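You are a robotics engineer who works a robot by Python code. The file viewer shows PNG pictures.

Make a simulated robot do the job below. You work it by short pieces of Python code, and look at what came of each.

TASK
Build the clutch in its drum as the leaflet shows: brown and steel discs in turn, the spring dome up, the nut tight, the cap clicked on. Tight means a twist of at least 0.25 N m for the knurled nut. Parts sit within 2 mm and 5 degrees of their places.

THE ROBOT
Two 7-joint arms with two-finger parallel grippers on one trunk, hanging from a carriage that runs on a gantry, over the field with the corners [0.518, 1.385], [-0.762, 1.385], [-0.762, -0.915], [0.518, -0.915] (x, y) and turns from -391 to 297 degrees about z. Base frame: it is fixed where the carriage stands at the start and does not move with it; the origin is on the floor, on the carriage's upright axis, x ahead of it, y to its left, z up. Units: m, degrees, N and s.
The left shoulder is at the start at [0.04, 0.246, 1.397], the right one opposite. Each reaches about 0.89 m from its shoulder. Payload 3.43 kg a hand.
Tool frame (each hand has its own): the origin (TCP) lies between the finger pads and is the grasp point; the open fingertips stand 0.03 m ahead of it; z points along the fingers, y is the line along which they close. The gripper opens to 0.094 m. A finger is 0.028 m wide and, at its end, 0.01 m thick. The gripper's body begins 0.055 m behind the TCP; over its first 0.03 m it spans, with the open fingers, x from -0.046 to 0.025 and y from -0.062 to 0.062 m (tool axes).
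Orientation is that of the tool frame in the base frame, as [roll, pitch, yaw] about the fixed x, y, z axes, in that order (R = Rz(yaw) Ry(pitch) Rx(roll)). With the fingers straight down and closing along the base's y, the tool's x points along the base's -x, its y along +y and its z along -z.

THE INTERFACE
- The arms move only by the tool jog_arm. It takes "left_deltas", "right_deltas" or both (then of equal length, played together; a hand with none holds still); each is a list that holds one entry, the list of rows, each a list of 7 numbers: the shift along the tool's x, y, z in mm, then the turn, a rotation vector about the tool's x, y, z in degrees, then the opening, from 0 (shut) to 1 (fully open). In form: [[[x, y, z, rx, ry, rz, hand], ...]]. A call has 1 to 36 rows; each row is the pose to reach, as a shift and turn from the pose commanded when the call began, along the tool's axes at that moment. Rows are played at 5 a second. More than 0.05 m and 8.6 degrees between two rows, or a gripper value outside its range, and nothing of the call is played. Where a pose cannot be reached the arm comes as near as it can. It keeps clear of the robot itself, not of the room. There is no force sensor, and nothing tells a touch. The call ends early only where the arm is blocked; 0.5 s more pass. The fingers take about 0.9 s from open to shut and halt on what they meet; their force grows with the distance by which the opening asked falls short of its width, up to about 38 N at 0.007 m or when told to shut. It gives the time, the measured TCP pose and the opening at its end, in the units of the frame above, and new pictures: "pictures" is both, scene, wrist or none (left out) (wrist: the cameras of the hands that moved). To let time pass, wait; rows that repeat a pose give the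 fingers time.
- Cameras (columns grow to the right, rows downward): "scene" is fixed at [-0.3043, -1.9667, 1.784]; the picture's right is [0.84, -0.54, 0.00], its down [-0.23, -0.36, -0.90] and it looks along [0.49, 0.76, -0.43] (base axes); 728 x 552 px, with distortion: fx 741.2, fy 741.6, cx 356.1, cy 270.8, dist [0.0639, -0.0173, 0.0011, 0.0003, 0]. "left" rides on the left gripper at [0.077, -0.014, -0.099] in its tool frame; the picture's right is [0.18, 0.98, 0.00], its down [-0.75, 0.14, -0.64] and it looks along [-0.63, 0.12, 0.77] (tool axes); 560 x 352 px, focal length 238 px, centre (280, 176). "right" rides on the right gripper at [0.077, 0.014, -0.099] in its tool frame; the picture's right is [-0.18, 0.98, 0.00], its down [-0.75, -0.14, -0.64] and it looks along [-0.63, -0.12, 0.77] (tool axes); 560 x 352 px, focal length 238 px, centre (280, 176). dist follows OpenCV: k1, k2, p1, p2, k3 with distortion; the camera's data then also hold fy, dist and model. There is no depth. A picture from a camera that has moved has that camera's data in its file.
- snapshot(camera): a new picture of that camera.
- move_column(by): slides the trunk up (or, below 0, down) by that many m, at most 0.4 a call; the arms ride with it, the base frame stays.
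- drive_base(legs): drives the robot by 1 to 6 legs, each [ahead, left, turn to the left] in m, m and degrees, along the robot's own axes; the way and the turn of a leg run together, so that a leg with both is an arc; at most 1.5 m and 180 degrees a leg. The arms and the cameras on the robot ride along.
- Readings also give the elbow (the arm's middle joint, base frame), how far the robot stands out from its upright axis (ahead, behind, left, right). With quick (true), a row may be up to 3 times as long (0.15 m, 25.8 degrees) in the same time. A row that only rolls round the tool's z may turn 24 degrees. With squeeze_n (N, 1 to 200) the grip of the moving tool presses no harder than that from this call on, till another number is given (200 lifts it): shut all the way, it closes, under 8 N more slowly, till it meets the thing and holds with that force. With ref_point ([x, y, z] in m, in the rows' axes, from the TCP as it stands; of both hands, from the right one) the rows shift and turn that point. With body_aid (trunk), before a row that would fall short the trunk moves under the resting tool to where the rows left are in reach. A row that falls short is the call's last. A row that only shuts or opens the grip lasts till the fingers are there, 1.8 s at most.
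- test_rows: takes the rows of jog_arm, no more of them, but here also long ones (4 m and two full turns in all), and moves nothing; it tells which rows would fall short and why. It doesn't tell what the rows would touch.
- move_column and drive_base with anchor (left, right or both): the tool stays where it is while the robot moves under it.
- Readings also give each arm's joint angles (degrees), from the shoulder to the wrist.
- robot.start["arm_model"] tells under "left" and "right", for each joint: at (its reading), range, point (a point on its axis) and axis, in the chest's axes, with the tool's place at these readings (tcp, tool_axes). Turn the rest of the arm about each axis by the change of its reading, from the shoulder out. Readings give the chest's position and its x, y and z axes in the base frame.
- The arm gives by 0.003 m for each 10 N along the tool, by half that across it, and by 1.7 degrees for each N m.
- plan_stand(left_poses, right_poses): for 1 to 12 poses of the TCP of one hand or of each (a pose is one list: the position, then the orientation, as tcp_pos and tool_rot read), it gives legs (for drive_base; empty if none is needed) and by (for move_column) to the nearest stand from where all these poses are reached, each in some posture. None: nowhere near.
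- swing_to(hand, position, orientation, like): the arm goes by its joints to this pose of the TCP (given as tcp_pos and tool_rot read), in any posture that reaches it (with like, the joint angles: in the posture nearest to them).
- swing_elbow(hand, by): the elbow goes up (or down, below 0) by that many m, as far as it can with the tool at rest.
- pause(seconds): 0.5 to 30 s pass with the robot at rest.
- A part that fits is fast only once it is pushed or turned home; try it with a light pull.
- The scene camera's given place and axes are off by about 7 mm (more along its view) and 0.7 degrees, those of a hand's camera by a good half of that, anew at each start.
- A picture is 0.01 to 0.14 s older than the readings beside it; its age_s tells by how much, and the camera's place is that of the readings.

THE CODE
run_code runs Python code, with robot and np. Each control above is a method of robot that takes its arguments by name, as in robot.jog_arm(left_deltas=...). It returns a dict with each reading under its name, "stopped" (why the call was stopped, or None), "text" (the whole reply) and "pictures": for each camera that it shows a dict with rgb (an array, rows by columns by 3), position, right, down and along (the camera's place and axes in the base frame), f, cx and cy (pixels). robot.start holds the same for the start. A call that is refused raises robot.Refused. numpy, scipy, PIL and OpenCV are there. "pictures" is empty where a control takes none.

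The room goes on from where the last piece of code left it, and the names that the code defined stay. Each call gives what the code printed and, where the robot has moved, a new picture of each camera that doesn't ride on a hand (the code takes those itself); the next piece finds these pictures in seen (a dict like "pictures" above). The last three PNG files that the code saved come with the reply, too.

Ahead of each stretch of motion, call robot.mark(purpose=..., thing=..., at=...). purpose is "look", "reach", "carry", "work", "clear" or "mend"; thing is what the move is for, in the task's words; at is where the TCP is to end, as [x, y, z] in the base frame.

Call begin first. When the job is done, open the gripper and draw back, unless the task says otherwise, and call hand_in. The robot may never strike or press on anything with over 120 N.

Request:
begin()

```text
The code runs in /workdir/runs/start0.
clock: 0.0
left_tcp_pos: [0.3176, -0.0432, 1.2728]
left_tool_rot: [179.9, 0.0, 179.9]
left_opening: 0.094
left_joint angles: [136.6, 4.0, -106.3, 117.0, -55.9, 35.5, -152.8]
left_elbow: [0.2788, 0.2419, 1.6366]
right_tcp_pos: [0.3427, -0.3608, 1.2042]
right_tool_rot: [179.9, -0.1, 179.9]
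right_opening: 0.094
right_joint angles: [-16.1, 124.4, 14.2, 133.8, -62.8, 19.8, 147.9]
right_elbow: [0.1219, -0.5227, 1.5814]
trunk travel left (down, up): [-0.55, 0.231]
robot x, y, heading: [0.0009, -0.0004, -0.3]
stands out: [0.396, 0.094, 0.316, 0.606]
chest position: [-0.0005, 0.0012, 1.396]
chest axes: [[1.0, 0.0, 0.0], [0.0, 1.0, 0.0], [0.0, 0.0, 1.0]]
at 0 s; pictures: scene
```

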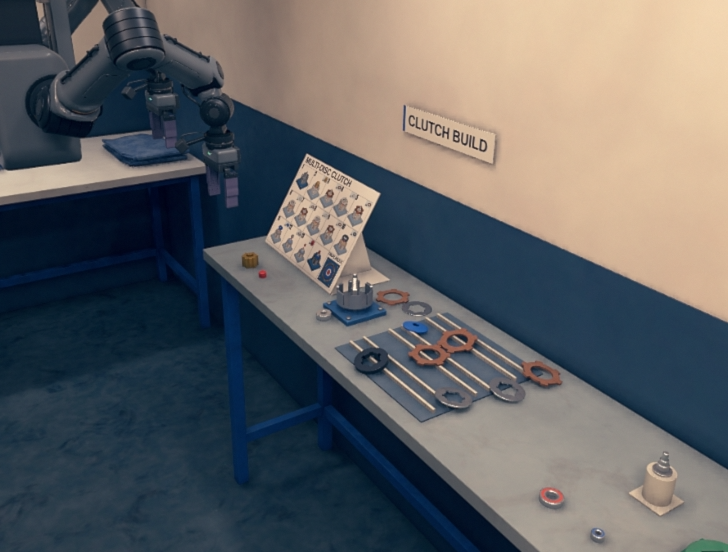

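```python
import json, cv2
from PIL import Image
print({k:(v if k not in('pictures','text') else None) for k,v in robot.start.items()})
s=robot.snapshot(camera='scene')
print(s.keys())
p=s['pictures']['scene']
print({k:v for k,v in p.items() if k!='rgb'})
im=Image.fromarray(p['rgb'])
im.crop((220,130,600,440)).resize((1520,1240),Image.LANCZOS).save('a.png')
for c in ['left','right']:
    s=robot.snapshot(camera=c); q=s['pictures'][c]
    print({k:v for k,v in q.items() if k!='rgb'})
    Image.fromarray(q['rgb']).resize((1120,704),Image.LANCZOS).save(c+'.png')
```

```text
{'stopped': None, 'text': None, 'clock': 0.0, 'left_tcp_pos': [0.3176, -0.0432, 1.2728], 'left_tool_rot': [179.9, 0.0, 179.9], 'left_opening': 0.094, 'left_joint angles': [136.6, 4.0, -106.3, 117.0, -55.9, 35.5, -152.8], 'left_elbow': [0.2788, 0.2419, 1.6366], 'right_tcp_pos': [0.3427, -0.3608, 1.2042], 'right_tool_rot': [179.9, -0.1, 179.9], 'right_opening': 0.094, 'right_joint angles': [-16.1, 124.4, 14.2, 133.8, -62.8, 19.8, 147.9], 'right_elbow': [0.1219, -0.5227, 1.5814], 'trunk travel left (down, up)': [-0.55, 0.231], 'robot x, y, heading': [0.0009, -0.0004, -0.3], 'stands out': [0.396, 0.094, 0.316, 0.606], 'chest position': [-0.0005, 0.0012, 1.396], 'chest axes': [[1.0, 0.0, 0.0], [0.0, 1.0, 0.0], [0.0, 0.0, 1.0]], 'pictures': None, 'arm_model': {'left': {'at': [136.55, 4.02, -106.26, 117.02, -55.88, 35.46, -152.78], 'range': [[-66.0, 170.0], [-23.0, 147.0], [-147.0, 147.0], [2.0, 144.0], [-84.0, 84.0], [-115.0, 115.0], [-172.0, 172.0]], 'point': [[0.04, 0.1732, 0.0], [0.04, 0.2462, 0.0], [0.1097, 0.2533, 0.0736], [0.2802, 0.24, 0.2409], [0.2776, -0.0222, 0.1296], [0.3179, -0.0429, 0.066], [0.3179, -0.0429, 0.011]], 'axis': [[0.0, -1.0, 0.0], [-0.726, 0.0, 0.6877], [-0.686, -0.07, -0.7242], [0.6835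, 0.2793, -0.6744], [-0.7245, 0.3727, -0.5798], [0.4574, 0.8893, 0.0002], [0.0002, -0.0003, 1.0]], 'slides': [False, False, False, False, False, False, False], 'tcp': [0.3178, -0.0428, -0.124], 'tool_axes': [[-1.0, -0.0001, 0.0002], [-0.0001, 1.0, 0.0003], [-0.0002, 0.0003, -1.0]]}, 'right': {'at': [-16.14, 124.37, 14.18, 133.77, -62.82, 19.84, 147.86], 'range': [[-66.0, 170.0], [-23.0, 147.0], [-147.0, 147.0], [2.0, 144.0], [-84.0, 84.0], [-115.0, 115.0], [-172.0, 172.0]], 'point': [[0.04, -0.1732, 0.0], [0.04, -0.2462, 0.0], [0.056, -0.3301, 0.0551], [0.1241, -0.5215, 0.1814], [0.3201, -0.3473, 0.0705], [0.3426, -0.3614, -0.0031], [0.3426, -0.3614, -0.0581]], 'axis': [[0.0, -1.0, 0.0], [-0.9606, 0.0, 0.278], [0.157, -0.8254, 0.5423], [-0.0129, 0.5474, 0.8368], [0.7965, -0.5003, 0.3396], [0.5319, 0.8468, 0.0001], [0.0001, 0.0, -1.0]], 'slides': [False, False, False, False, False, False, False], 'tcp': [0.3426, -0.3614, -0.1931], 'tool_axes': [[-1.0, 0.0, -0.0001], [0.0, 1.0, 0.0], [0.0001, 0.0, -1.0]]}}}
dict_keys(['stopped', 'text', 'taken', 'pictures'])
{'position': array([-0.3043, -1.9667,  1.784 ]), 'right': array([ 0.8402, -0.5422,  0.    ]), 'down': array([-0.2312, -0.3582, -0.9046]), 'along': array([ 0.4905,  0.7601, -0.4263]), 'f': 741.2, 'cx': 356.1, 'cy': 270.8, 'fy': 741.6, 'dist': array([ 0.0639, -0.0173,  0.0011,  0.0003,  0.    ]), 'model': 'radial', 'age_s': 0.067}
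{'position': array([ 0.2407, -0.056 ,  1.372 ]), 'right': array([-1.844e-01,  9.829e-01,  7.000e-04]), 'down': array([0.7533, 0.1409, 0.6424]), 'along': array([ 0.6313,  0.119 , -0.7664]), 'f': 238.5, 'cx': 280.0, 'cy': 176.0, 'age_s': 0.02}
{'position': array([ 0.2653, -0.3452,  1.3051]), 'right': array([ 1.840e-01,  9.829e-01, -8.000e-04]), 'down': array([ 0.7542, -0.1407,  0.6414]), 'along': array([ 0.6303, -0.1187, -0.7672]), 'f': 238.5, 'cx': 280.0, 'cy': 176.0, 'age_s': 0.018}
at 0 s; pictures: a.png, left.png, right.png
```

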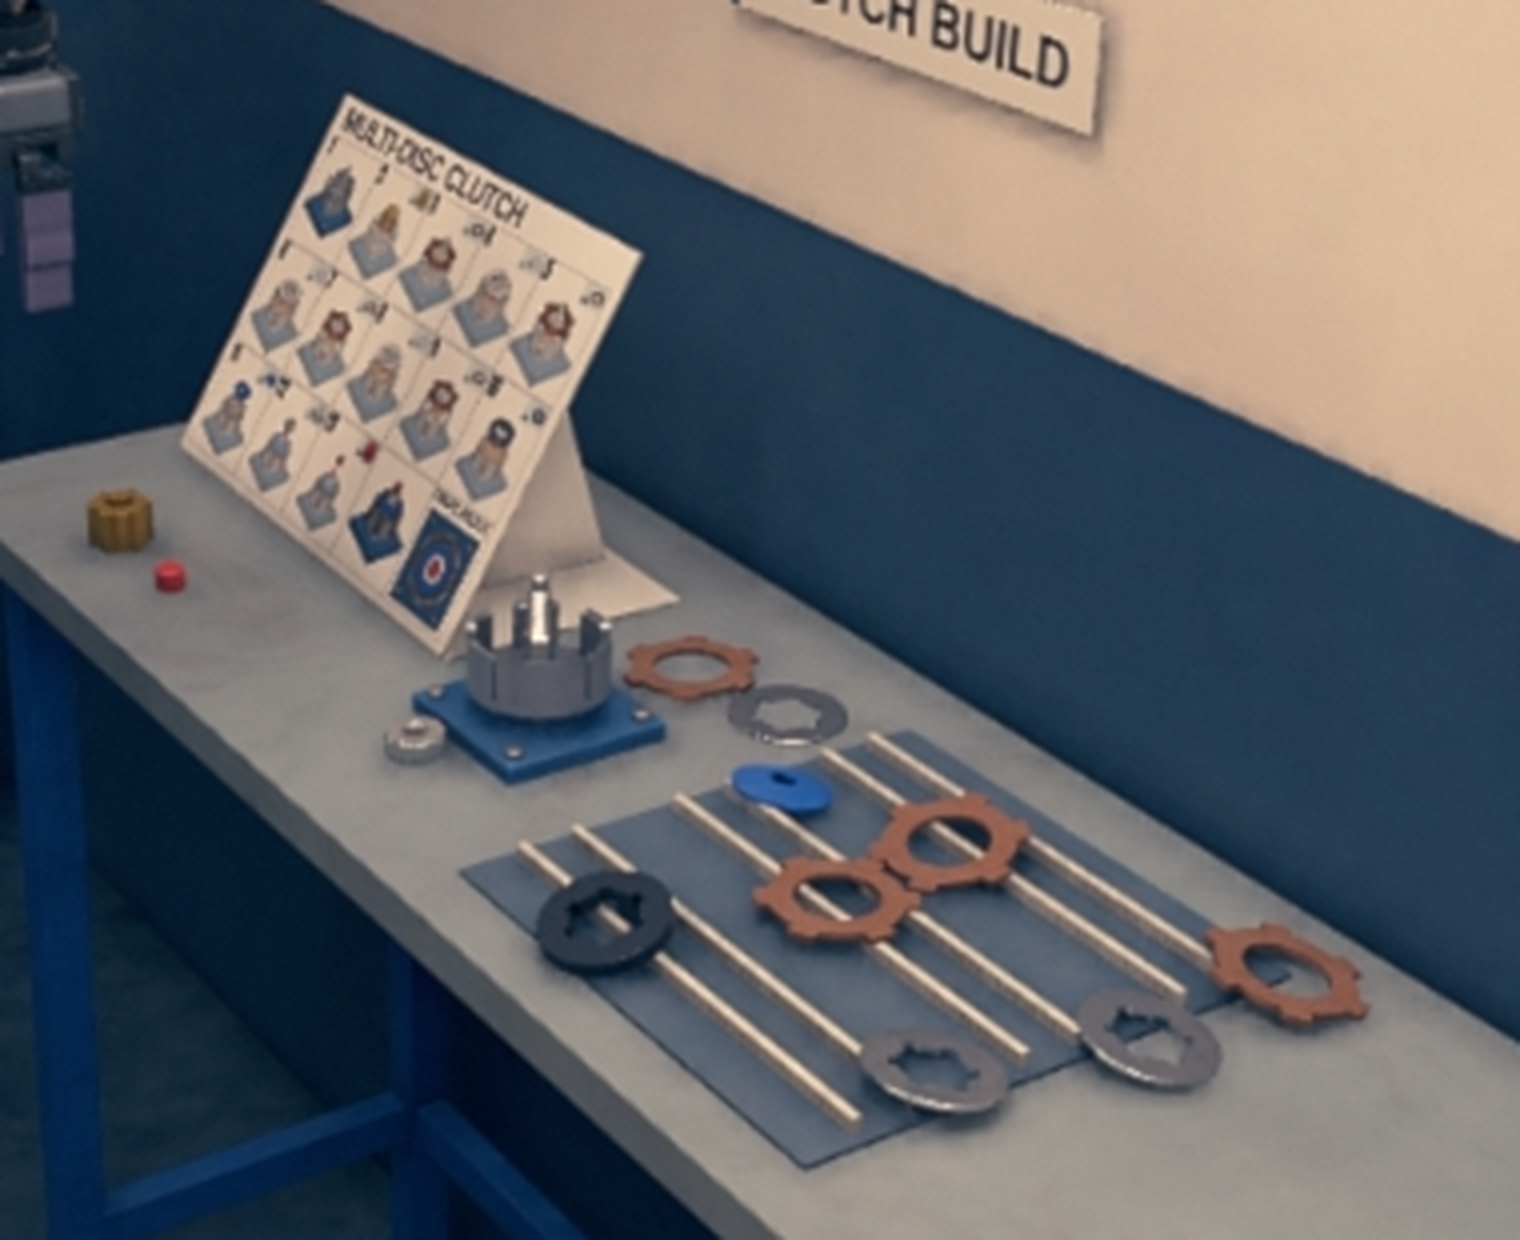

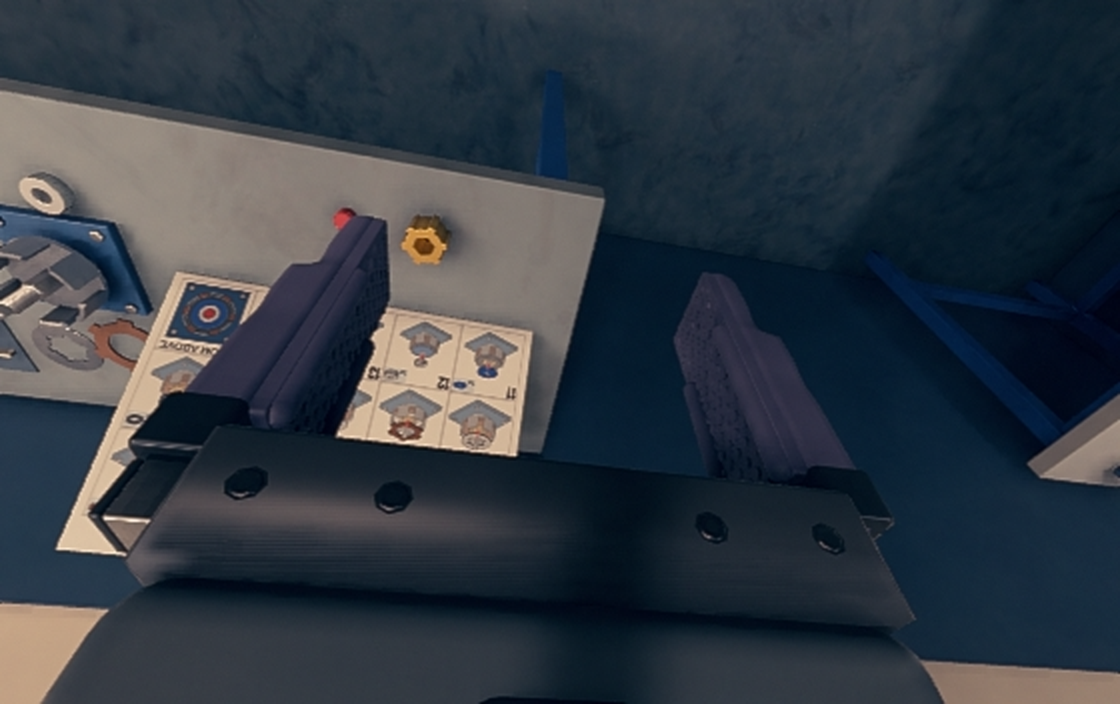

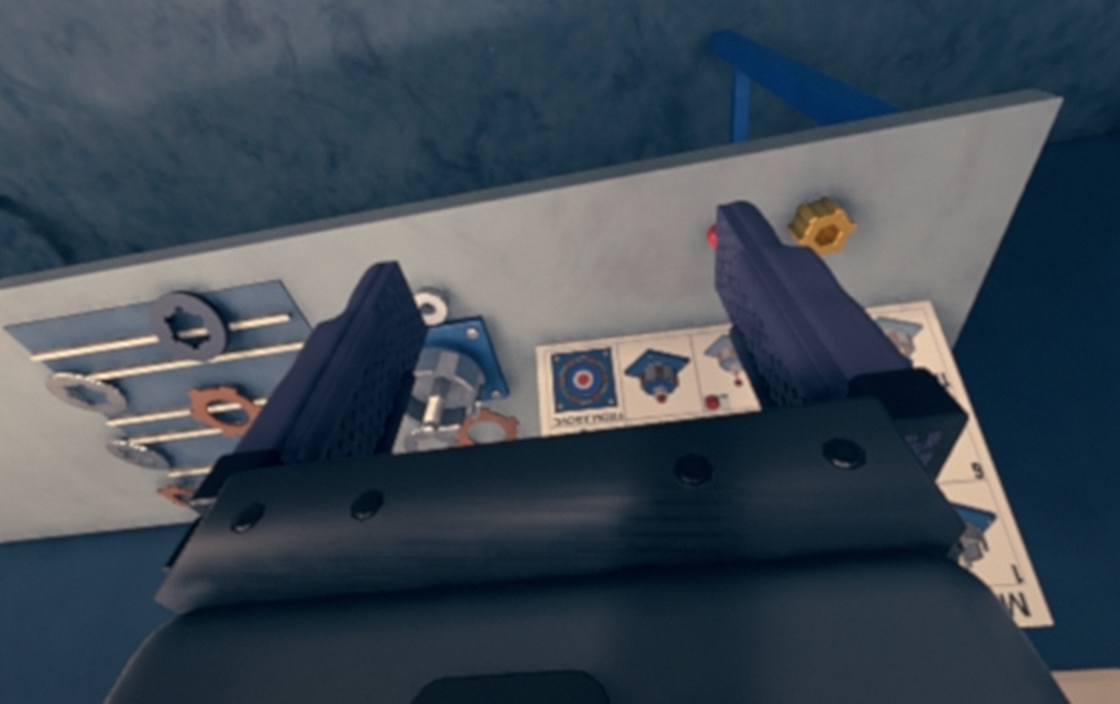

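```python
from scipy.spatial.transform import Rotation as Rot
np.set_printoptions(precision=4,suppress=True)
def snap(c,n=1):
    acc=None
    for i in range(n):
        q=robot.snapshot(camera=c)['pictures'][c]
        a=q['rgb'].astype(float); acc=a if acc is None else acc+a
    q=dict(q); q['rgb']=np.clip(acc/n+.5,0,255).astype(np.uint8); q['flt']=acc/n; q['cam']=c
    return q
def camR(p): return np.array([p['right'],p['down'],p['along']]).T
def Kd(p):
    K=np.array([[p['f'],0,p['cx']],[0,p.get('fy',p['f']),p['cy']],[0,0,1.]]); return K,np.array(p.get('dist',np.zeros(5)),float)
def ray(p,uv):
    K,d=Kd(p); n=cv2.undistortPoints(np.array([[uv]],float),K,d)[0,0]
    v=camR(p)@np.array([n[0],n[1],1.]); return v/np.linalg.norm(v)
def onz(p,uv,z):
    v=ray(p,uv); o=np.array(p['position']); return o+v*(z-o[2])/v[2]
def proj(p,P):
    P=np.atleast_2d(np.array(P,float)); K,d=Kd(p)
    Pc=(P-np.array(p['position']))@camR(p)
    return cv2.projectPoints(Pc,np.zeros(3),np.zeros(3),K,d)[0][:,0]
def tri(obs):
    A=np.zeros((3,3));b=np.zeros(3)
    for p,uv in obs:
        v=ray(p,uv);M=np.eye(3)-np.outer(v,v);A+=M;b+=M@np.array(p['position'])
    X=np.linalg.solve(A,b); return X,[np.round(proj(p,X)[0]-uv,1) for p,uv in obs]
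def crop(p,box,s,name,gain=1.0,grid=None):
    a=np.clip(p['rgb'].astype(float)*gain,0,255).astype(np.uint8)
    im=Image.fromarray(a).crop(box).resize((int((box[2]-box[0])*s),int((box[3]-box[1])*s)),Image.BICUBIC)
    if grid:
        from PIL import ImageDraw
        d=ImageDraw.Draw(im)
        for x in range((box[0]//grid+1)*grid,box[2],grid):
            X=(x+.5-box[0])*s; d.line([X,0,X,8],fill=(255,255,0)); d.text((X+2,8),str(x),fill=(255,255,0))
        for y in range((box[1]//grid+1)*grid,box[3],grid):
            Y=(y+.5-box[1])*s; d.line([0,Y,8,Y],fill=(255,255,0)); d.text((10,Y-5),str(y),fill=(255,255,0))
    im.save(name); return im
S0=snap('scene',12);L0=snap('left',8);R0=snap('right',8)
crop(S0,(258,146,390,300),9,'a.png',1.15)
crop(S0,(300,260,570,430),5.5,'b.png',1.3,20)
print(tri([(S0,(250,257)),(L0,(212.5,122)),(R0,(413,116))]))
print(tri([(S0,(323.5,313)),(L0,(22,97)),(R0,(214,153))]))
print(tri([(S0,(265,240)),(L0,(266,166)),(R0,(465,151))]))
print(tri([(S0,(331,294)),(L0,(88,136)),(R0,(268,173))]))
```

```text
(array([ 0.5003, -0.1504,  0.9061]), [array([-0.5, -0.9]), array([ 1.5, -0.7]), array([-3. ,  1.3])])
(array([ 0.5212, -0.5368,  0.8911]), [array([ 0.3, -0.7]), array([ 1.8, -1.7]), array([-1. ,  1.3])])
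(array([ 0.6127, -0.0201,  0.8872]), [array([-0.4, -0.7]), array([ 0.9, -0.2]), array([-2.3,  0.4])])
(array([ 0.6015, -0.4399,  0.882 ]), [array([ 0.2, -1. ]), array([ 2. , -1.5]), array([-1.4,  1.1])])
at 0 s; pictures: a.png, b.png
```

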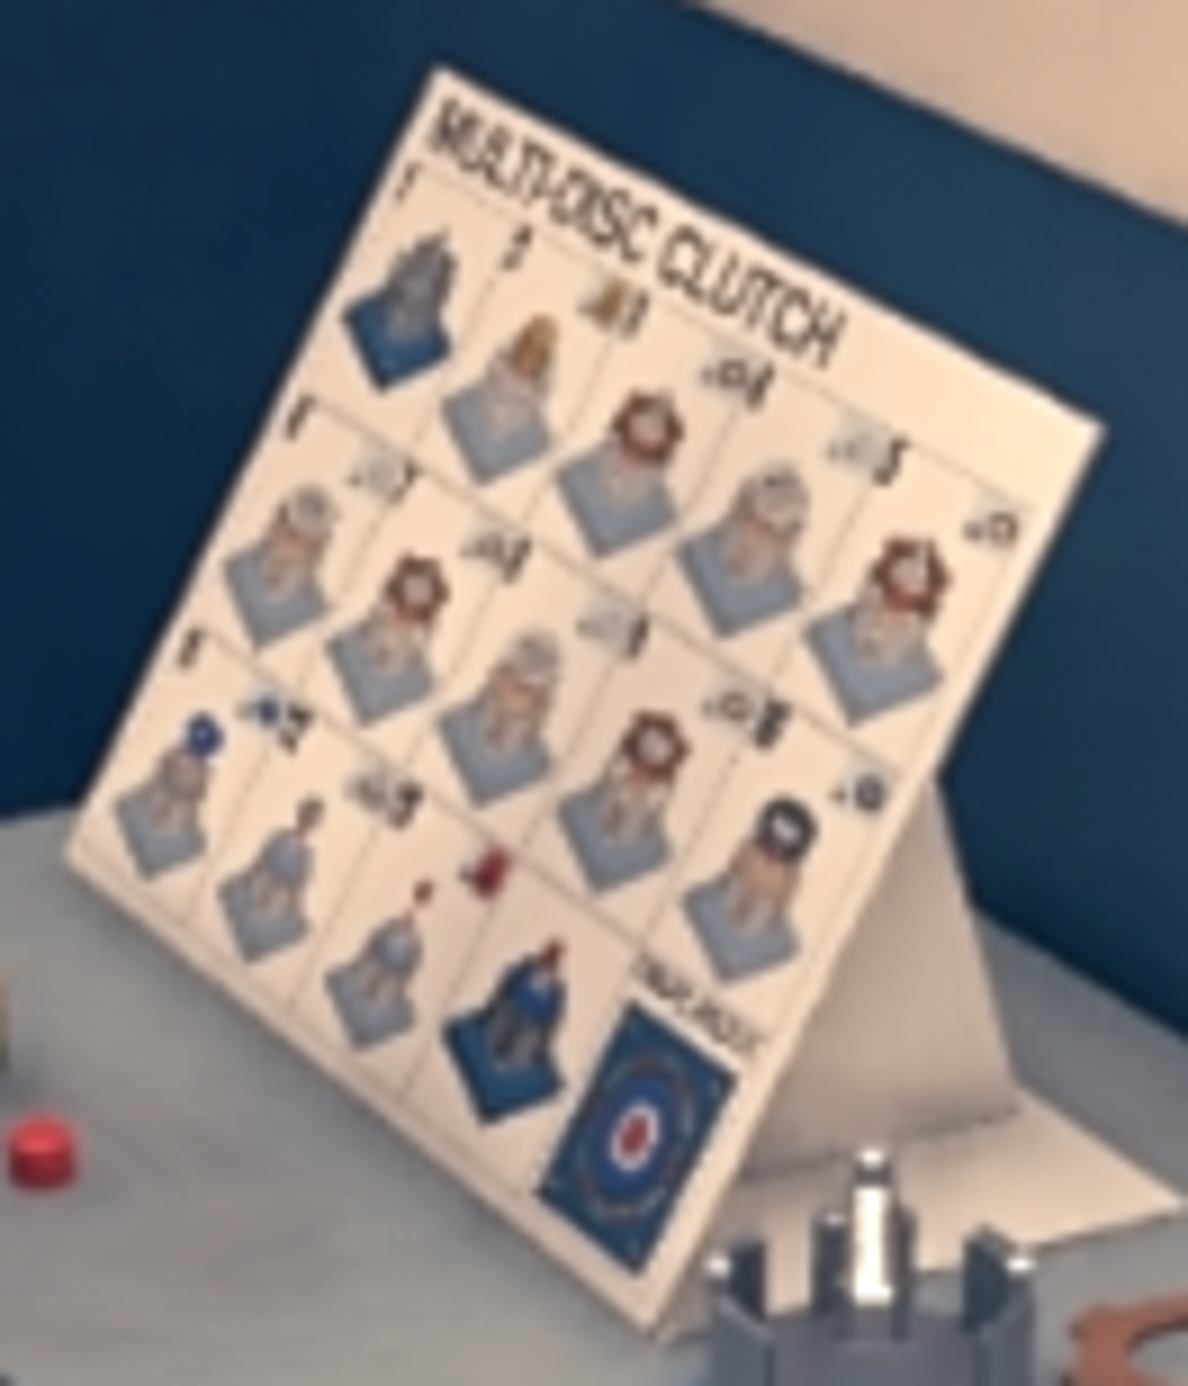

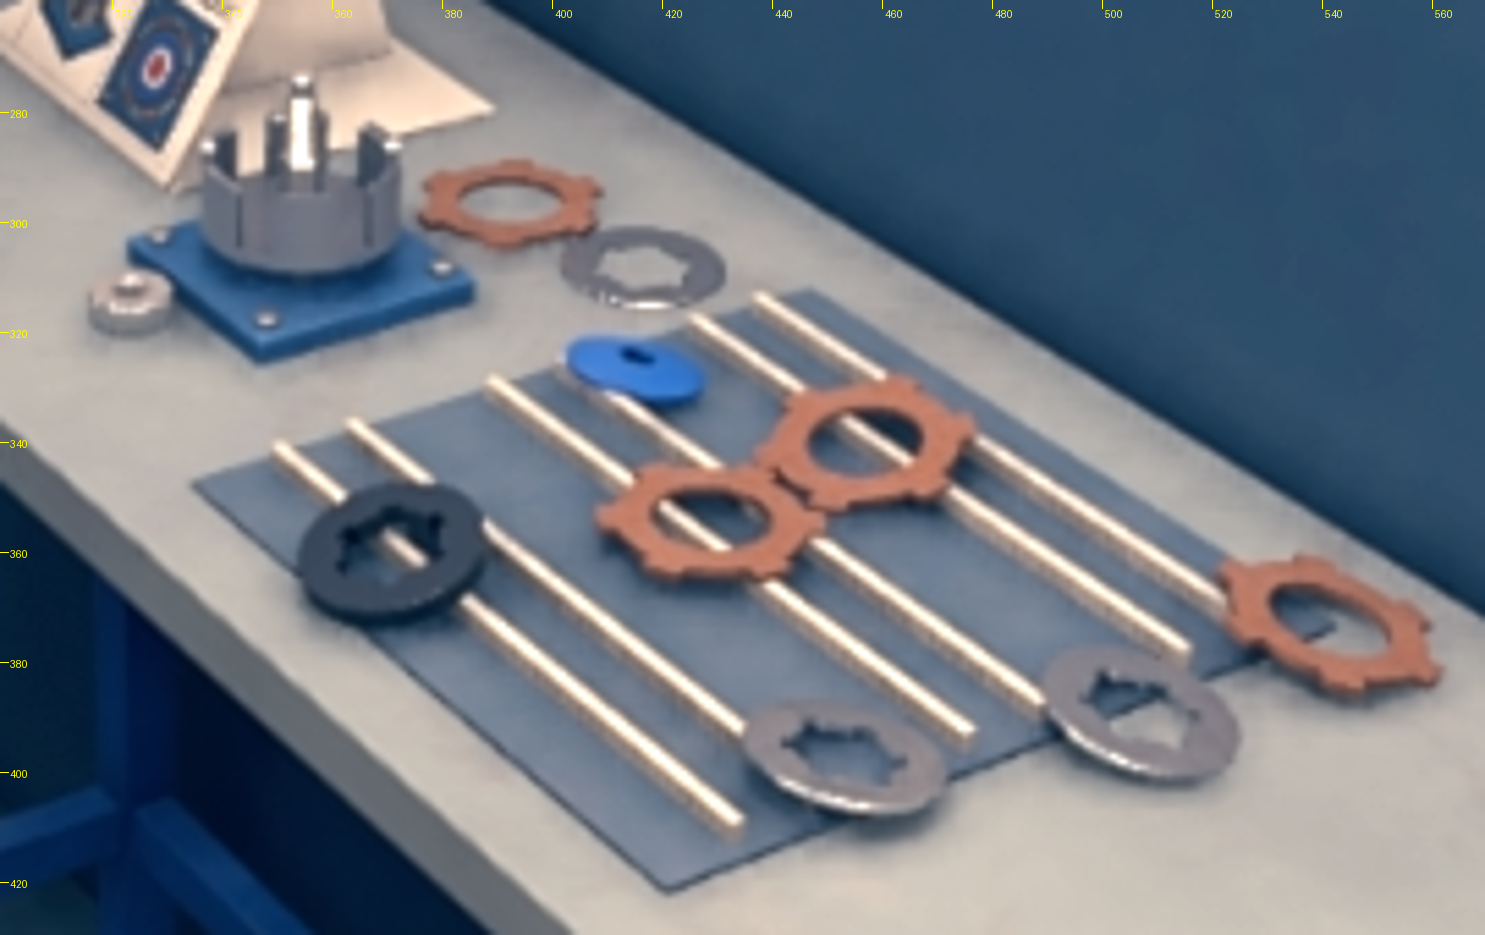

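```python
from PIL import ImageDraw
def topview(p,x0,x1,y0,y1,z,res,name=None,gain=1.2,grid=0.05,n=None,c=None):
    # picture: up=+x, left=+y
    xs=np.arange(x1,x0,-res); ys=np.arange(y1,y0,-res)
    X,Y=np.meshgrid(xs,ys,indexing='ij')
    Z=np.full(X.shape,z,float)
    if n is not None: Z=c[2]-((X-c[0])*n[0]+(Y-c[1])*n[1])/n[2]
    P=np.stack([X,Y,Z],-1).reshape(-1,3)
    Pc=(P-np.array(p['position']))@camR(p); K,d=Kd(p)
    a=Pc[:,0]/Pc[:,2]; b=Pc[:,1]/Pc[:,2]; r2=a*a+b*b
    k=1+d[0]*r2+d[1]*r2*r2
    u=K[0,0]*(a*k+2*d[2]*a*b+d[3]*(r2+2*a*a))+K[0,2]; v=K[1,1]*(b*k+d[2]*(r2+2*b*b)+2*d[3]*a*b)+K[1,2]
    u[Pc[:,2]<0]=-99
    out=cv2.remap(p['flt'].astype(np.float32),u.reshape(X.shape).astype(np.float32),v.reshape(X.shape).astype(np.float32),cv2.INTER_CUBIC)
    im=Image.fromarray(np.clip(out*gain,0,255).astype(np.uint8))
    if grid:
        dr=ImageDraw.Draw(im)
        for x in np.arange(np.ceil(x0/grid)*grid,x1,grid):
            r=(x1-x)/res; dr.line([0,r,12,r],fill=(255,255,0)); dr.text((14,r-5),'%.3f'%x,fill=(255,255,0))
            for y in np.arange(np.ceil(y0/grid)*grid,y1,grid):
                cc=(y1-y)/res; dr.ellipse([cc-1,r-1,cc+1,r+1],fill=(0,255,0))
        for y in np.arange(np.ceil(y0/grid)*grid,y1,grid):
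            cc=(y1-y)/res; dr.line([cc,0,cc,12],fill=(255,255,0)); dr.text((cc+2,12),'%.3f'%y,fill=(255,255,0))
    if name: im.save(name)
    return im
topview(S0,0.40,0.90,-1.2,0.08,0.88,0.0008,'a.png')
topview(R0,0.40,0.90,-1.2,0.08,0.88,0.0008,'b.png')
topview(L0,0.40,0.90,-1.2,0.08,0.88,0.0008,'c.png')
```

```text
at 0 s; pictures: a.png, b.png, c.png
```

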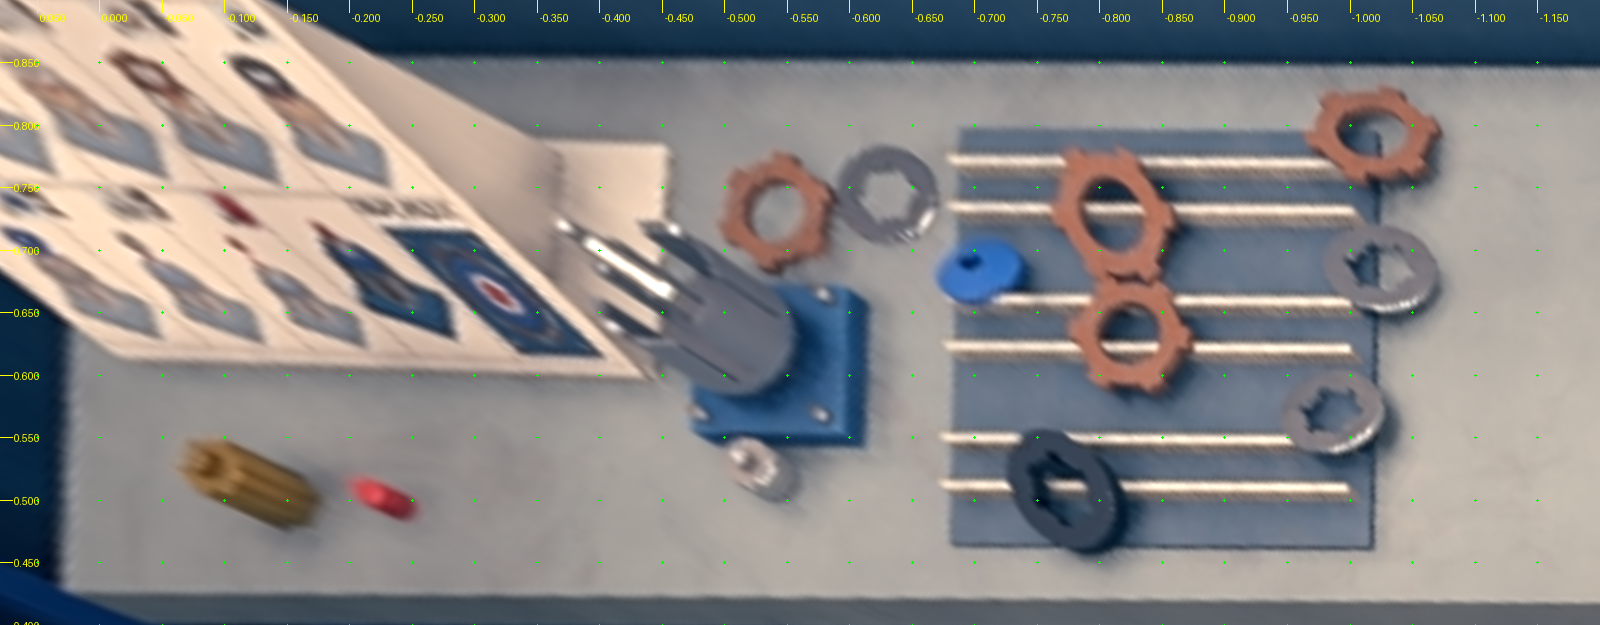

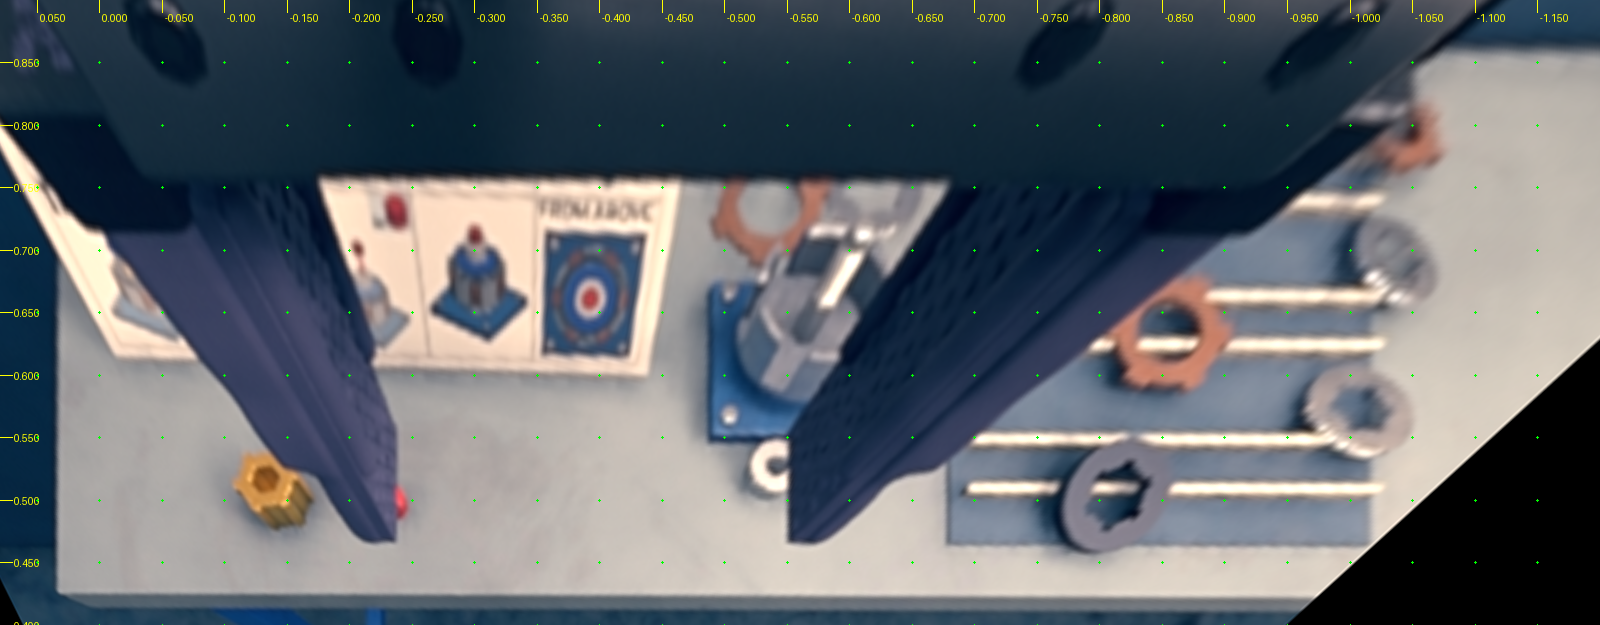

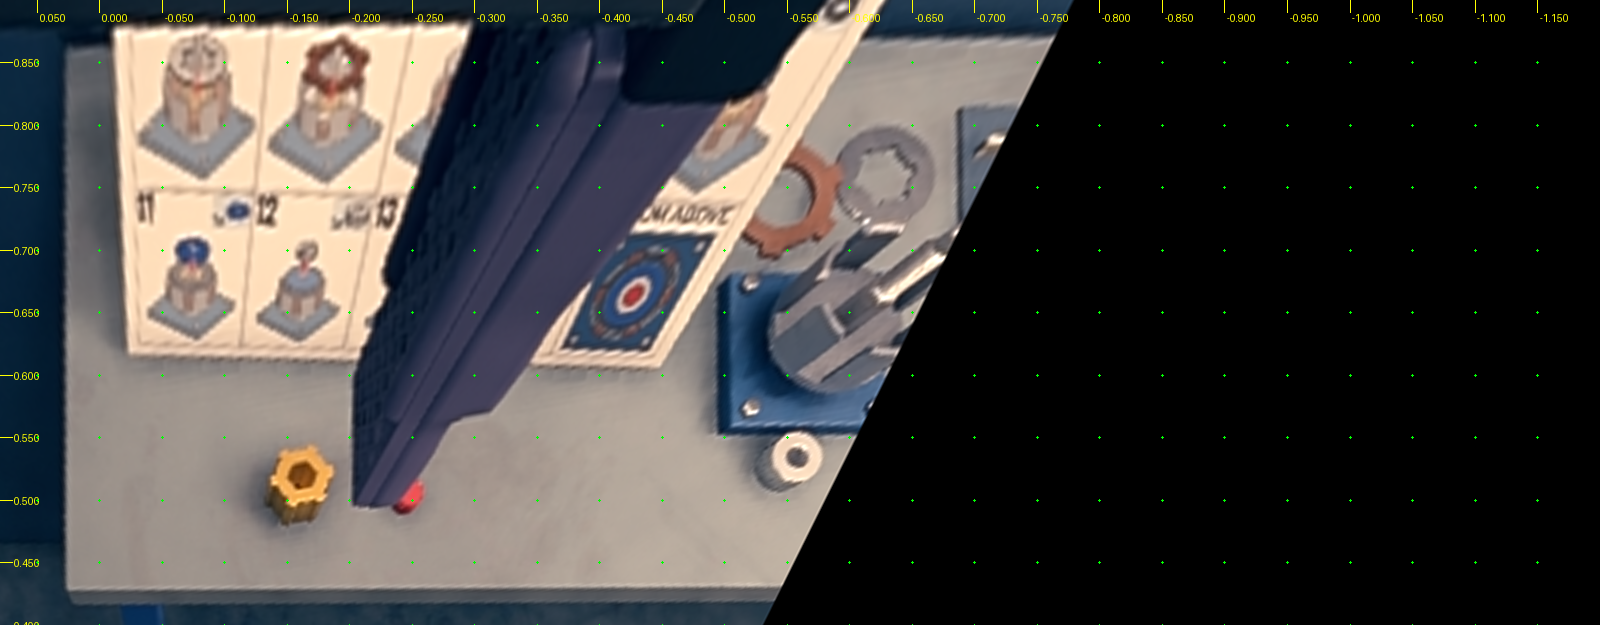

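```python
import time, os
print(os.cpu_count())
D=[180,0,180]
print(robot.plan_stand(left_poses=[[0.5,-0.15,0.92]+D,[0.61,-0.55,0.97]+D,[0.61,-0.55,1.05]+D],right_poses=[[0.61,-0.55,0.97]+D,[0.79,-1.02,0.91]+D,[0.5,-0.79,0.91]+D,[0.73,-0.54,0.91]+D,[0.61,-0.55,1.05]+D])['text'])
im=Image.fromarray(np.clip(S0['flt']*1.6,0,255).astype(np.uint8)).crop((0,0,364,276)).resize((1456,1104),Image.BICUBIC); im.save('a.png')
crop(L0,(0,60,120,200),9,'b.png',1.3,20)
crop(R0,(170,130,280,235),10,'c.png',1.3,20)
```

```text
2
legs: [[0.3, -0.6, 0.0], [0.0, 0.0, 30.0]]
by: 0.1
at 0 s; pictures: scene, a.png, b.png, c.png
```

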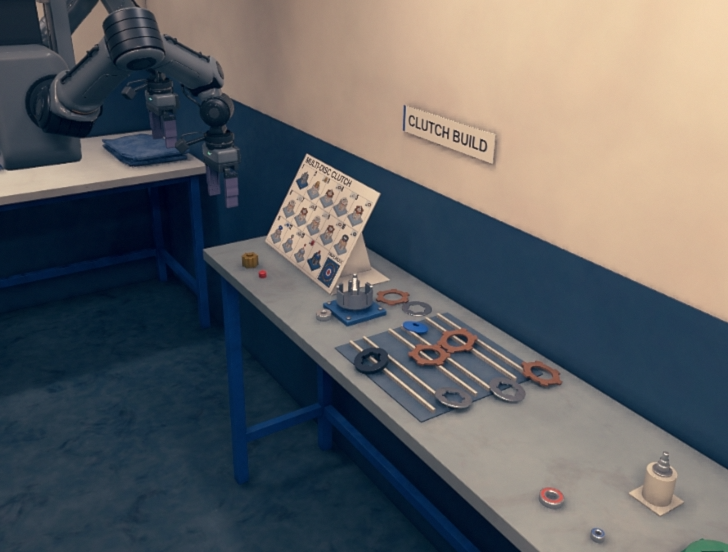

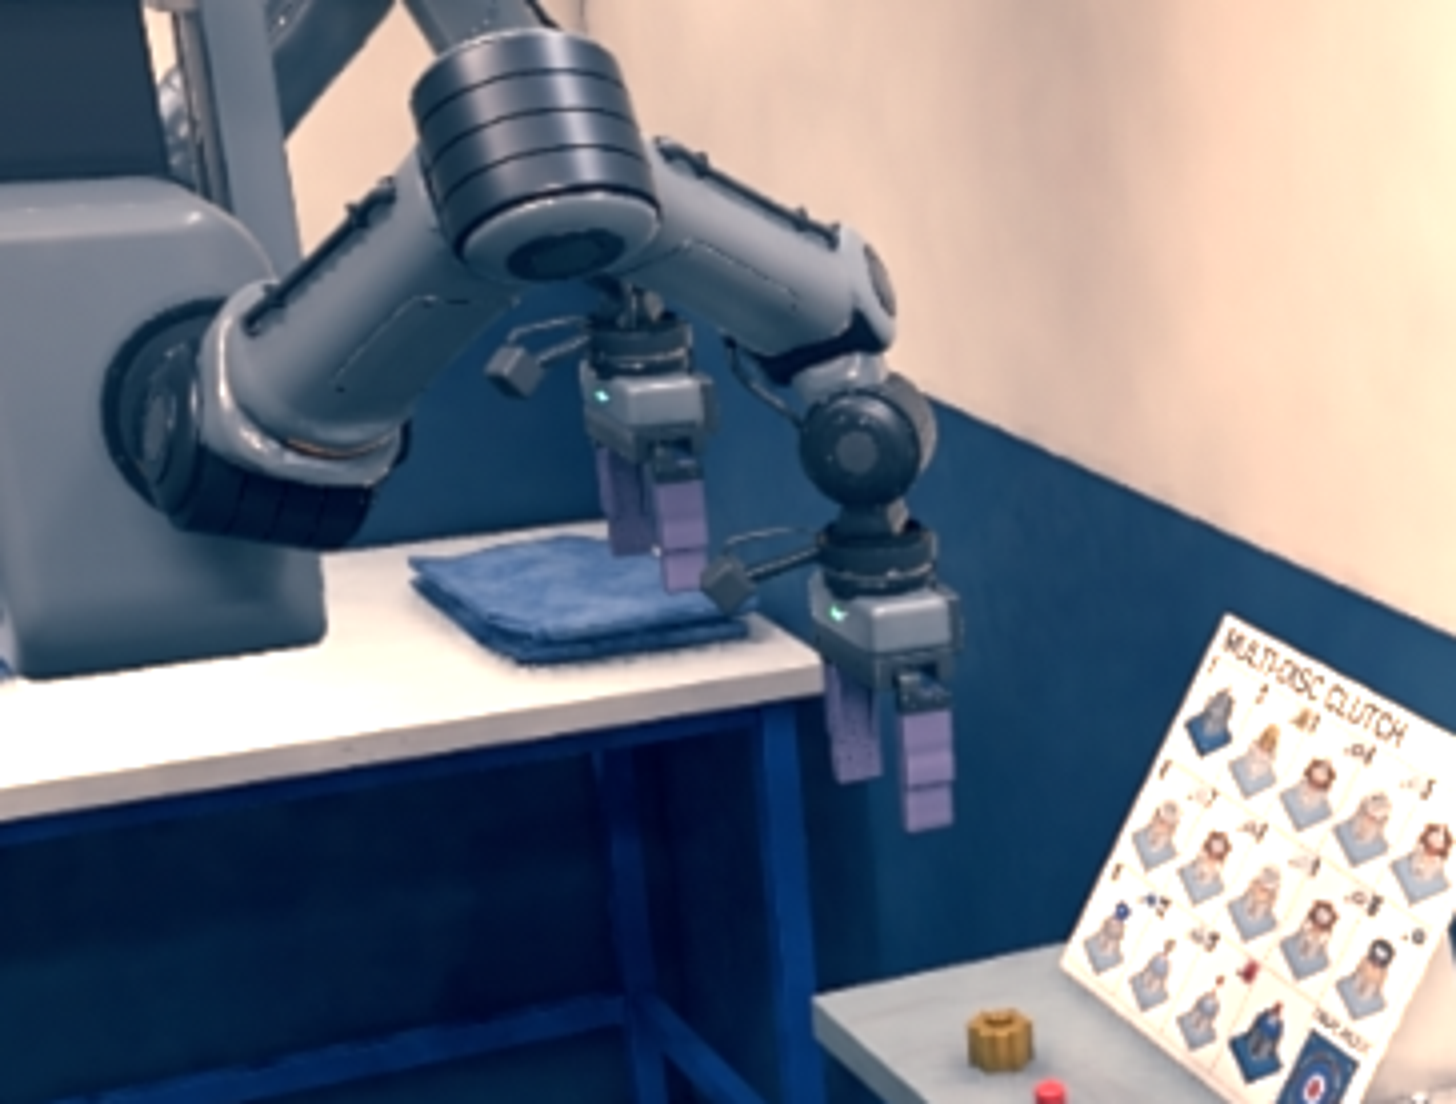

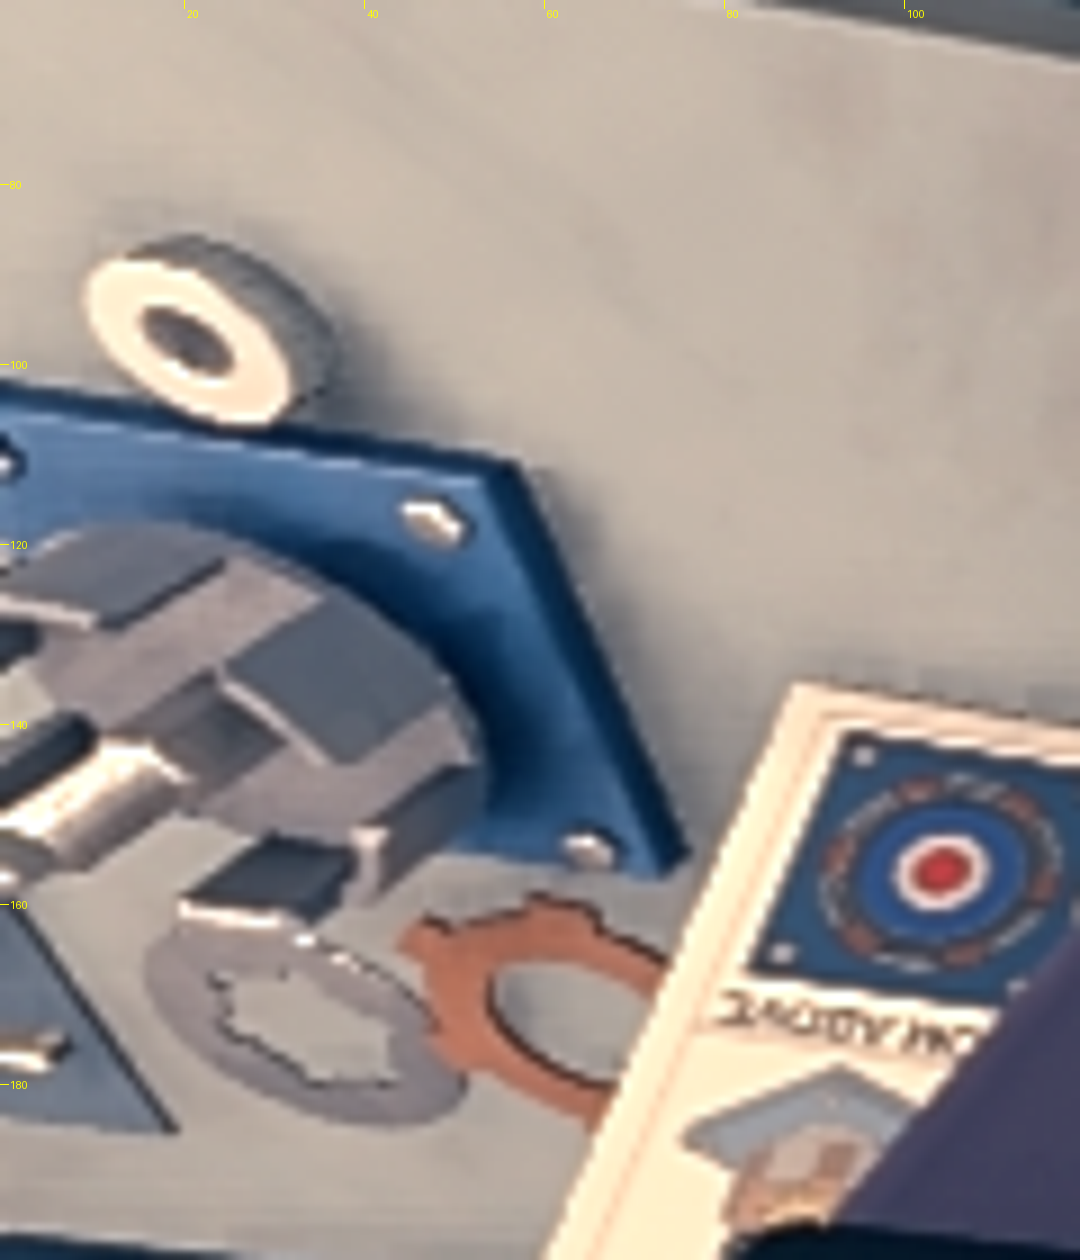

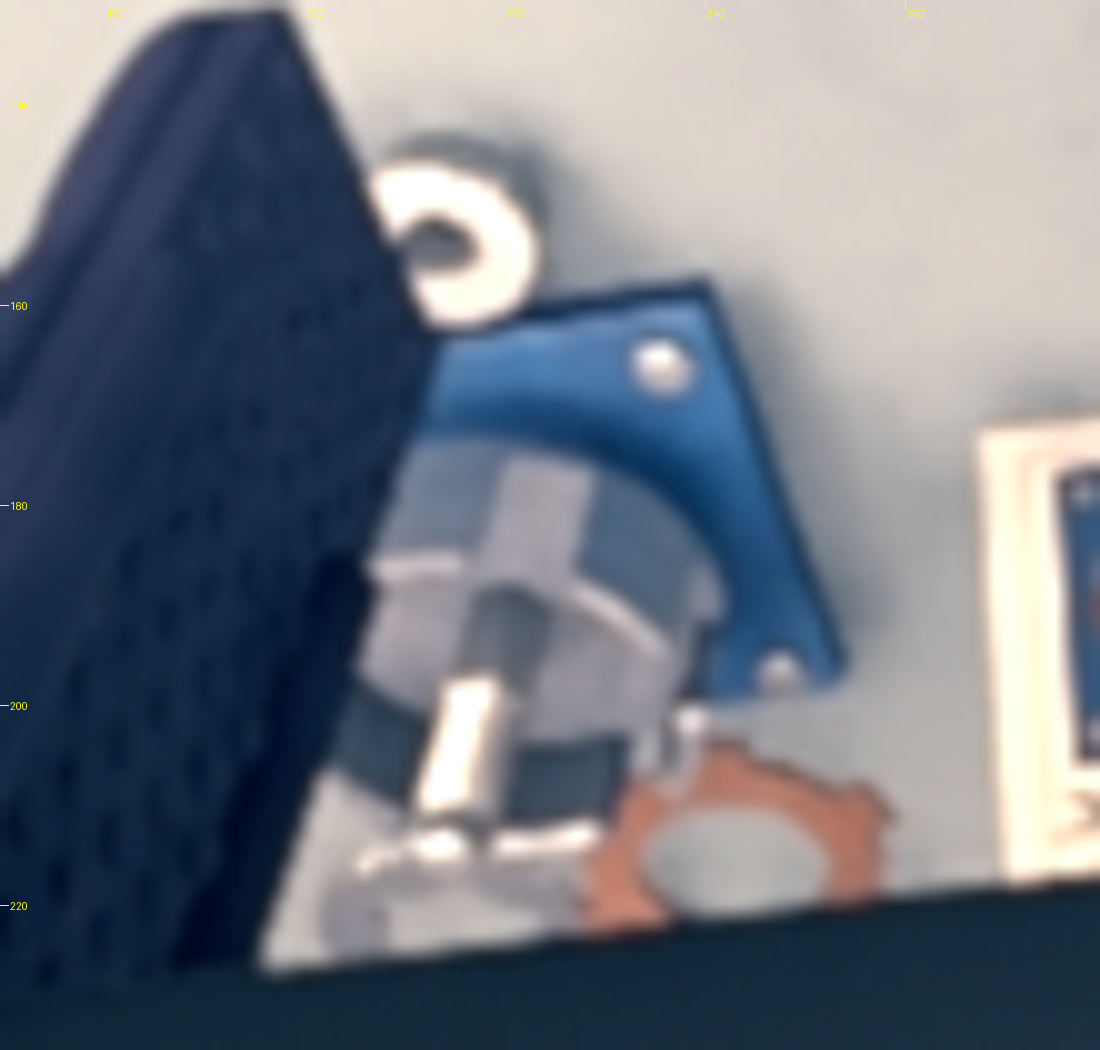

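```python
from scipy.optimize import least_squares
AM=robot.start['arm_model']
def fk(h,q,allpts=False):
    m=AM[h]; R=np.eye(3); t=np.zeros(3); pts=[]
    for i in range(7):
        a=np.array(m['axis'][i]); a=a/np.linalg.norm(a); p=np.array(m['point'][i])
        pts.append(R@p+t)
        Ri=Rot.from_rotvec(a*np.radians(q[i]-m['at'][i])).as_matrix()
        t=R@(p-Ri@p)+t; R=R@Ri
    P=R@np.array(m['tcp'])+t; T=R@np.array(m['tool_axes']).T
    return (P,T,pts) if allpts else (P,T)
def Rrpy(r): return Rot.from_euler('xyz',r,degrees=True).as_matrix()
def rpy(R): return Rot.from_matrix(R).as_euler('xyz',degrees=True)
def Rz(a): return Rot.from_euler('z',a,degrees=True).as_matrix()
RD=np.diag([-1.,1,-1])
def ik(h,P,R,chest,head,q0,w=2e-4):
    C=Rz(head); Pc=C.T@(np.array(P)-chest); Rc=C.T@R
    rg=np.array(AM[h]['range']); q0=np.clip(q0,rg[:,0]+3.1,rg[:,1]-3.1)
    def f(q):
        p,T=fk(h,q); return np.r_[(p-Pc)*10,Rot.from_matrix(T@Rc.T).as_rotvec(),w*(q-q0)]
    r=least_squares(f,q0,bounds=(rg[:,0]+3,rg[:,1]-3))
    return r.x,np.linalg.norm(r.fun[:3])/10,np.degrees(np.linalg.norm(r.fun[3:6]))
qL=np.array(robot.start['left_joint angles']);qR=np.array(robot.start['right_joint angles'])
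for chest in [(0.2,-0.45,1.396),(0.25,-0.5,1.396),(0.2,-0.5,1.3),(0.25,-0.55,1.35)]:
    print(chest)
    for h,q0,Ps in [('left',qL,[(0.5,-0.15,0.92),(0.61,-0.55,0.97),(0.61,-0.55,1.05)]),('right',qR,[(0.5,-0.15,0.92),(0.61,-0.55,0.97),(0.61,-0.55,1.05),(0.79,-1.02,0.91),(0.5,-0.79,0.91),(0.73,-0.54,0.91),(0.56,-0.99,0.91)])]:
        for P in Ps:
            q,e,a=ik(h,P,RD,np.array(chest),0,q0); print(h,P,q.round(0),round(e,4),round(a,2),(fk(h,q,True)[2][3]+chest).round(2))
```

```text
(0.2, -0.45, 1.396)
left (0.5, -0.15, 0.92) [  91.   31. -144.  123.  -61.  -33. -169.] 0.0102 22.21 [ 0.54 -0.04  1.38]
left (0.61, -0.55, 0.97) [ 100.  -19. -135.   81.  -43.   16. -167.] 0.0 0.0 [ 0.55 -0.34  1.43]
left (0.61, -0.55, 1.05) [ 110.  -16. -129.   89.  -46.   20. -164.] 0.0 0.0 [ 0.55 -0.32  1.49]
right (0.5, -0.15, 0.92) [ 20. -20. -67.  68. -24. -75.  94.] 0.0138 18.36 [ 0.36 -0.55  1.11]
right (0.61, -0.55, 0.97) [-63. 144.  25. 125. -12.  -5. 161.] 0.0853 26.75 [ 0.5  -0.88  1.5 ]
right (0.61, -0.55, 1.05) [-63. 144.  38. 125. -27.  -2. 168.] 0.0335 22.85 [ 0.51 -0.88  1.5 ]
right (0.79, -1.02, 0.91) [ 55.  27.  14.  12. -10. -70. -21.] 0.0005 0.46 [ 0.5  -0.86  1.25]
right (0.5, -0.79, 0.91) [-63. 129.   0. 123. -11. -11. 135.] 0.0335 10.86 [ 0.44 -0.96  1.46]
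right (0.73, -0.54, 0.91) [-63. 144.  24. 115.  -7.  -3. 156.] 0.1672 30.67 [ 0.5  -0.89  1.5 ]
right (0.56, -0.99, 0.91) [ 10.  69. -28.  85. -71. -19.  89.] 0.0 0.03 [ 0.29 -1.01  1.27]
(0.25, -0.5, 1.396)
left (0.5, -0.15, 0.92) [  86.   40. -144.  128.  -68.  -44. -169.] 0.0117 25.15 [ 0.56 -0.05  1.35]
left (0.61, -0.55, 0.97) [ 101.  -12. -133.   98.  -43.    5. -162.] 0.0 0.0 [ 0.61 -0.35  1.44]
left (0.61, -0.55, 1.05) [ 112.   -8. -127.  105.  -47.   11. -159.] 0.0 0.0 [ 0.6  -0.33  1.5 ]
right (0.5, -0.15, 0.92) [ 20. -20. -76.  69. -21. -66. 102.] 0.0228 26.14 [ 0.4  -0.6   1.11]
right (0.61, -0.55, 0.97) [-63. 144.  27. 131. -10.  -7. 164.] 0.1064 29.94 [ 0.55 -0.93  1.5 ]
right (0.61, -0.55, 1.05) [-63. 144.  38. 132. -20.  -6. 169.] 0.051 28.91 [ 0.56 -0.93  1.5 ]
right (0.79, -1.02, 0.91) [ 55.  41. -50.  31. -74. -25.  67.] 0.0001 0.1 [ 0.52 -0.95  1.26]
right (0.5, -0.79, 0.91) [  8.  59. -42. 123. -81. -43. 134.] 0.0 0.04 [ 0.34 -1.03  1.21]
right (0.73, -0.54, 0.91) [-63. 144.  26. 121.  -7.  -5. 159.] 0.1788 32.01 [ 0.55 -0.93  1.5 ]
right (0.56, -0.99, 0.91) [ -5.  74. -22. 101. -66. -20.  99.] 0.0 0.02 [ 0.31 -1.07  1.29]
(0.2, -0.5, 1.3)
left (0.5, -0.15, 0.92) [ 106.   44. -144.  137.  -72.  -30. -169.] 0.0122 25.0 [ 0.49 -0.03  1.35]
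left (0.61, -0.55, 0.97) [ 113.   -8. -128.   98.  -46.   17. -165.] 0.0 0.0 [ 0.55 -0.32  1.41]
left (0.61, -0.55, 1.05) [ 122.   -4. -123.  101.  -50.   25. -165.] 0.0 0.0 [ 0.53 -0.31  1.46]
right (0.5, -0.15, 0.92) [-63. 144.  50. 139.  -4.  -6. 169.] 0.3674 55.26 [ 0.51 -0.93  1.41]
right (0.61, -0.55, 0.97) [-63. 144.  41. 127. -23.  -3. 169.] 0.0482 29.16 [ 0.51 -0.93  1.41]
right (0.61, -0.55, 1.05) [-63. 144.  57. 125. -41.   7. 169.] 0.0216 24.79 [ 0.51 -0.92  1.42]
right (0.79, -1.02, 0.91) [-63. 144.   0.  80.  -9.  18. 141.] 0.0316 15.61 [ 0.5  -0.95  1.4 ]
right (0.5, -0.79, 0.91) [-62. 135.  22. 133. -41. -14. 160.] 0.0 0.01 [ 0.47 -0.98  1.39]
right (0.73, -0.54, 0.91) [-63. 144.  34. 116. -11.  -2. 161.] 0.121 35.51 [ 0.51 -0.93  1.41]
right (0.56, -0.99, 0.91) [-46. 116.   4. 109. -42.   4. 123.] 0.0 0.0 [ 0.37 -1.05  1.38]
(0.25, -0.55, 1.35)
left (0.5, -0.15, 0.92) [  91.   50. -144.  134.  -78.  -46. -169.] 0.0143 29.67 [ 0.52 -0.06  1.33]
left (0.61, -0.55, 0.97) [ 108.   -3. -131.  109.  -45.    5. -163.] 0.0 0.0 [ 0.62 -0.34  1.44]
left (0.61, -0.55, 1.05) [ 118.    1. -125.  115.  -48.   12. -160.] 0.0 0.0 [ 0.6  -0.32  1.49]
right (0.5, -0.15, 0.92) [-63. 144.  48. 141.  -4.  -4. 169.] 0.438 55.1 [ 0.56 -0.98  1.46]
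right (0.61, -0.55, 0.97) [-63. 144.  35. 132. -12.  -6. 169.] 0.1032 34.4 [ 0.56 -0.98  1.46]
right (0.61, -0.55, 1.05) [-63. 144.  46. 133. -21.  -4. 169.] 0.0533 34.99 [ 0.56 -0.98  1.46]
right (0.79, -1.02, 0.91) [ 57.  47. -58.  52. -81. -22.  88.] 0.0 0.06 [ 0.51 -1.02  1.23]
right (0.5, -0.79, 0.91) [ 49.  58. -84. 132. -81. -35. 160.] 0.0 0.09 [ 0.45 -1.07  1.22]
right (0.73, -0.54, 0.91) [-63. 144.  32. 122.  -8.  -4. 163.] 0.1723 36.14 [ 0.55 -0.98  1.46]
right (0.56, -0.99, 0.91) [ -1.  75. -21. 113. -75. -22. 112.] 0.0 0.02 [ 0.32 -1.12  1.25]
at 0 s; pictures: none, as the robot has not moved
```

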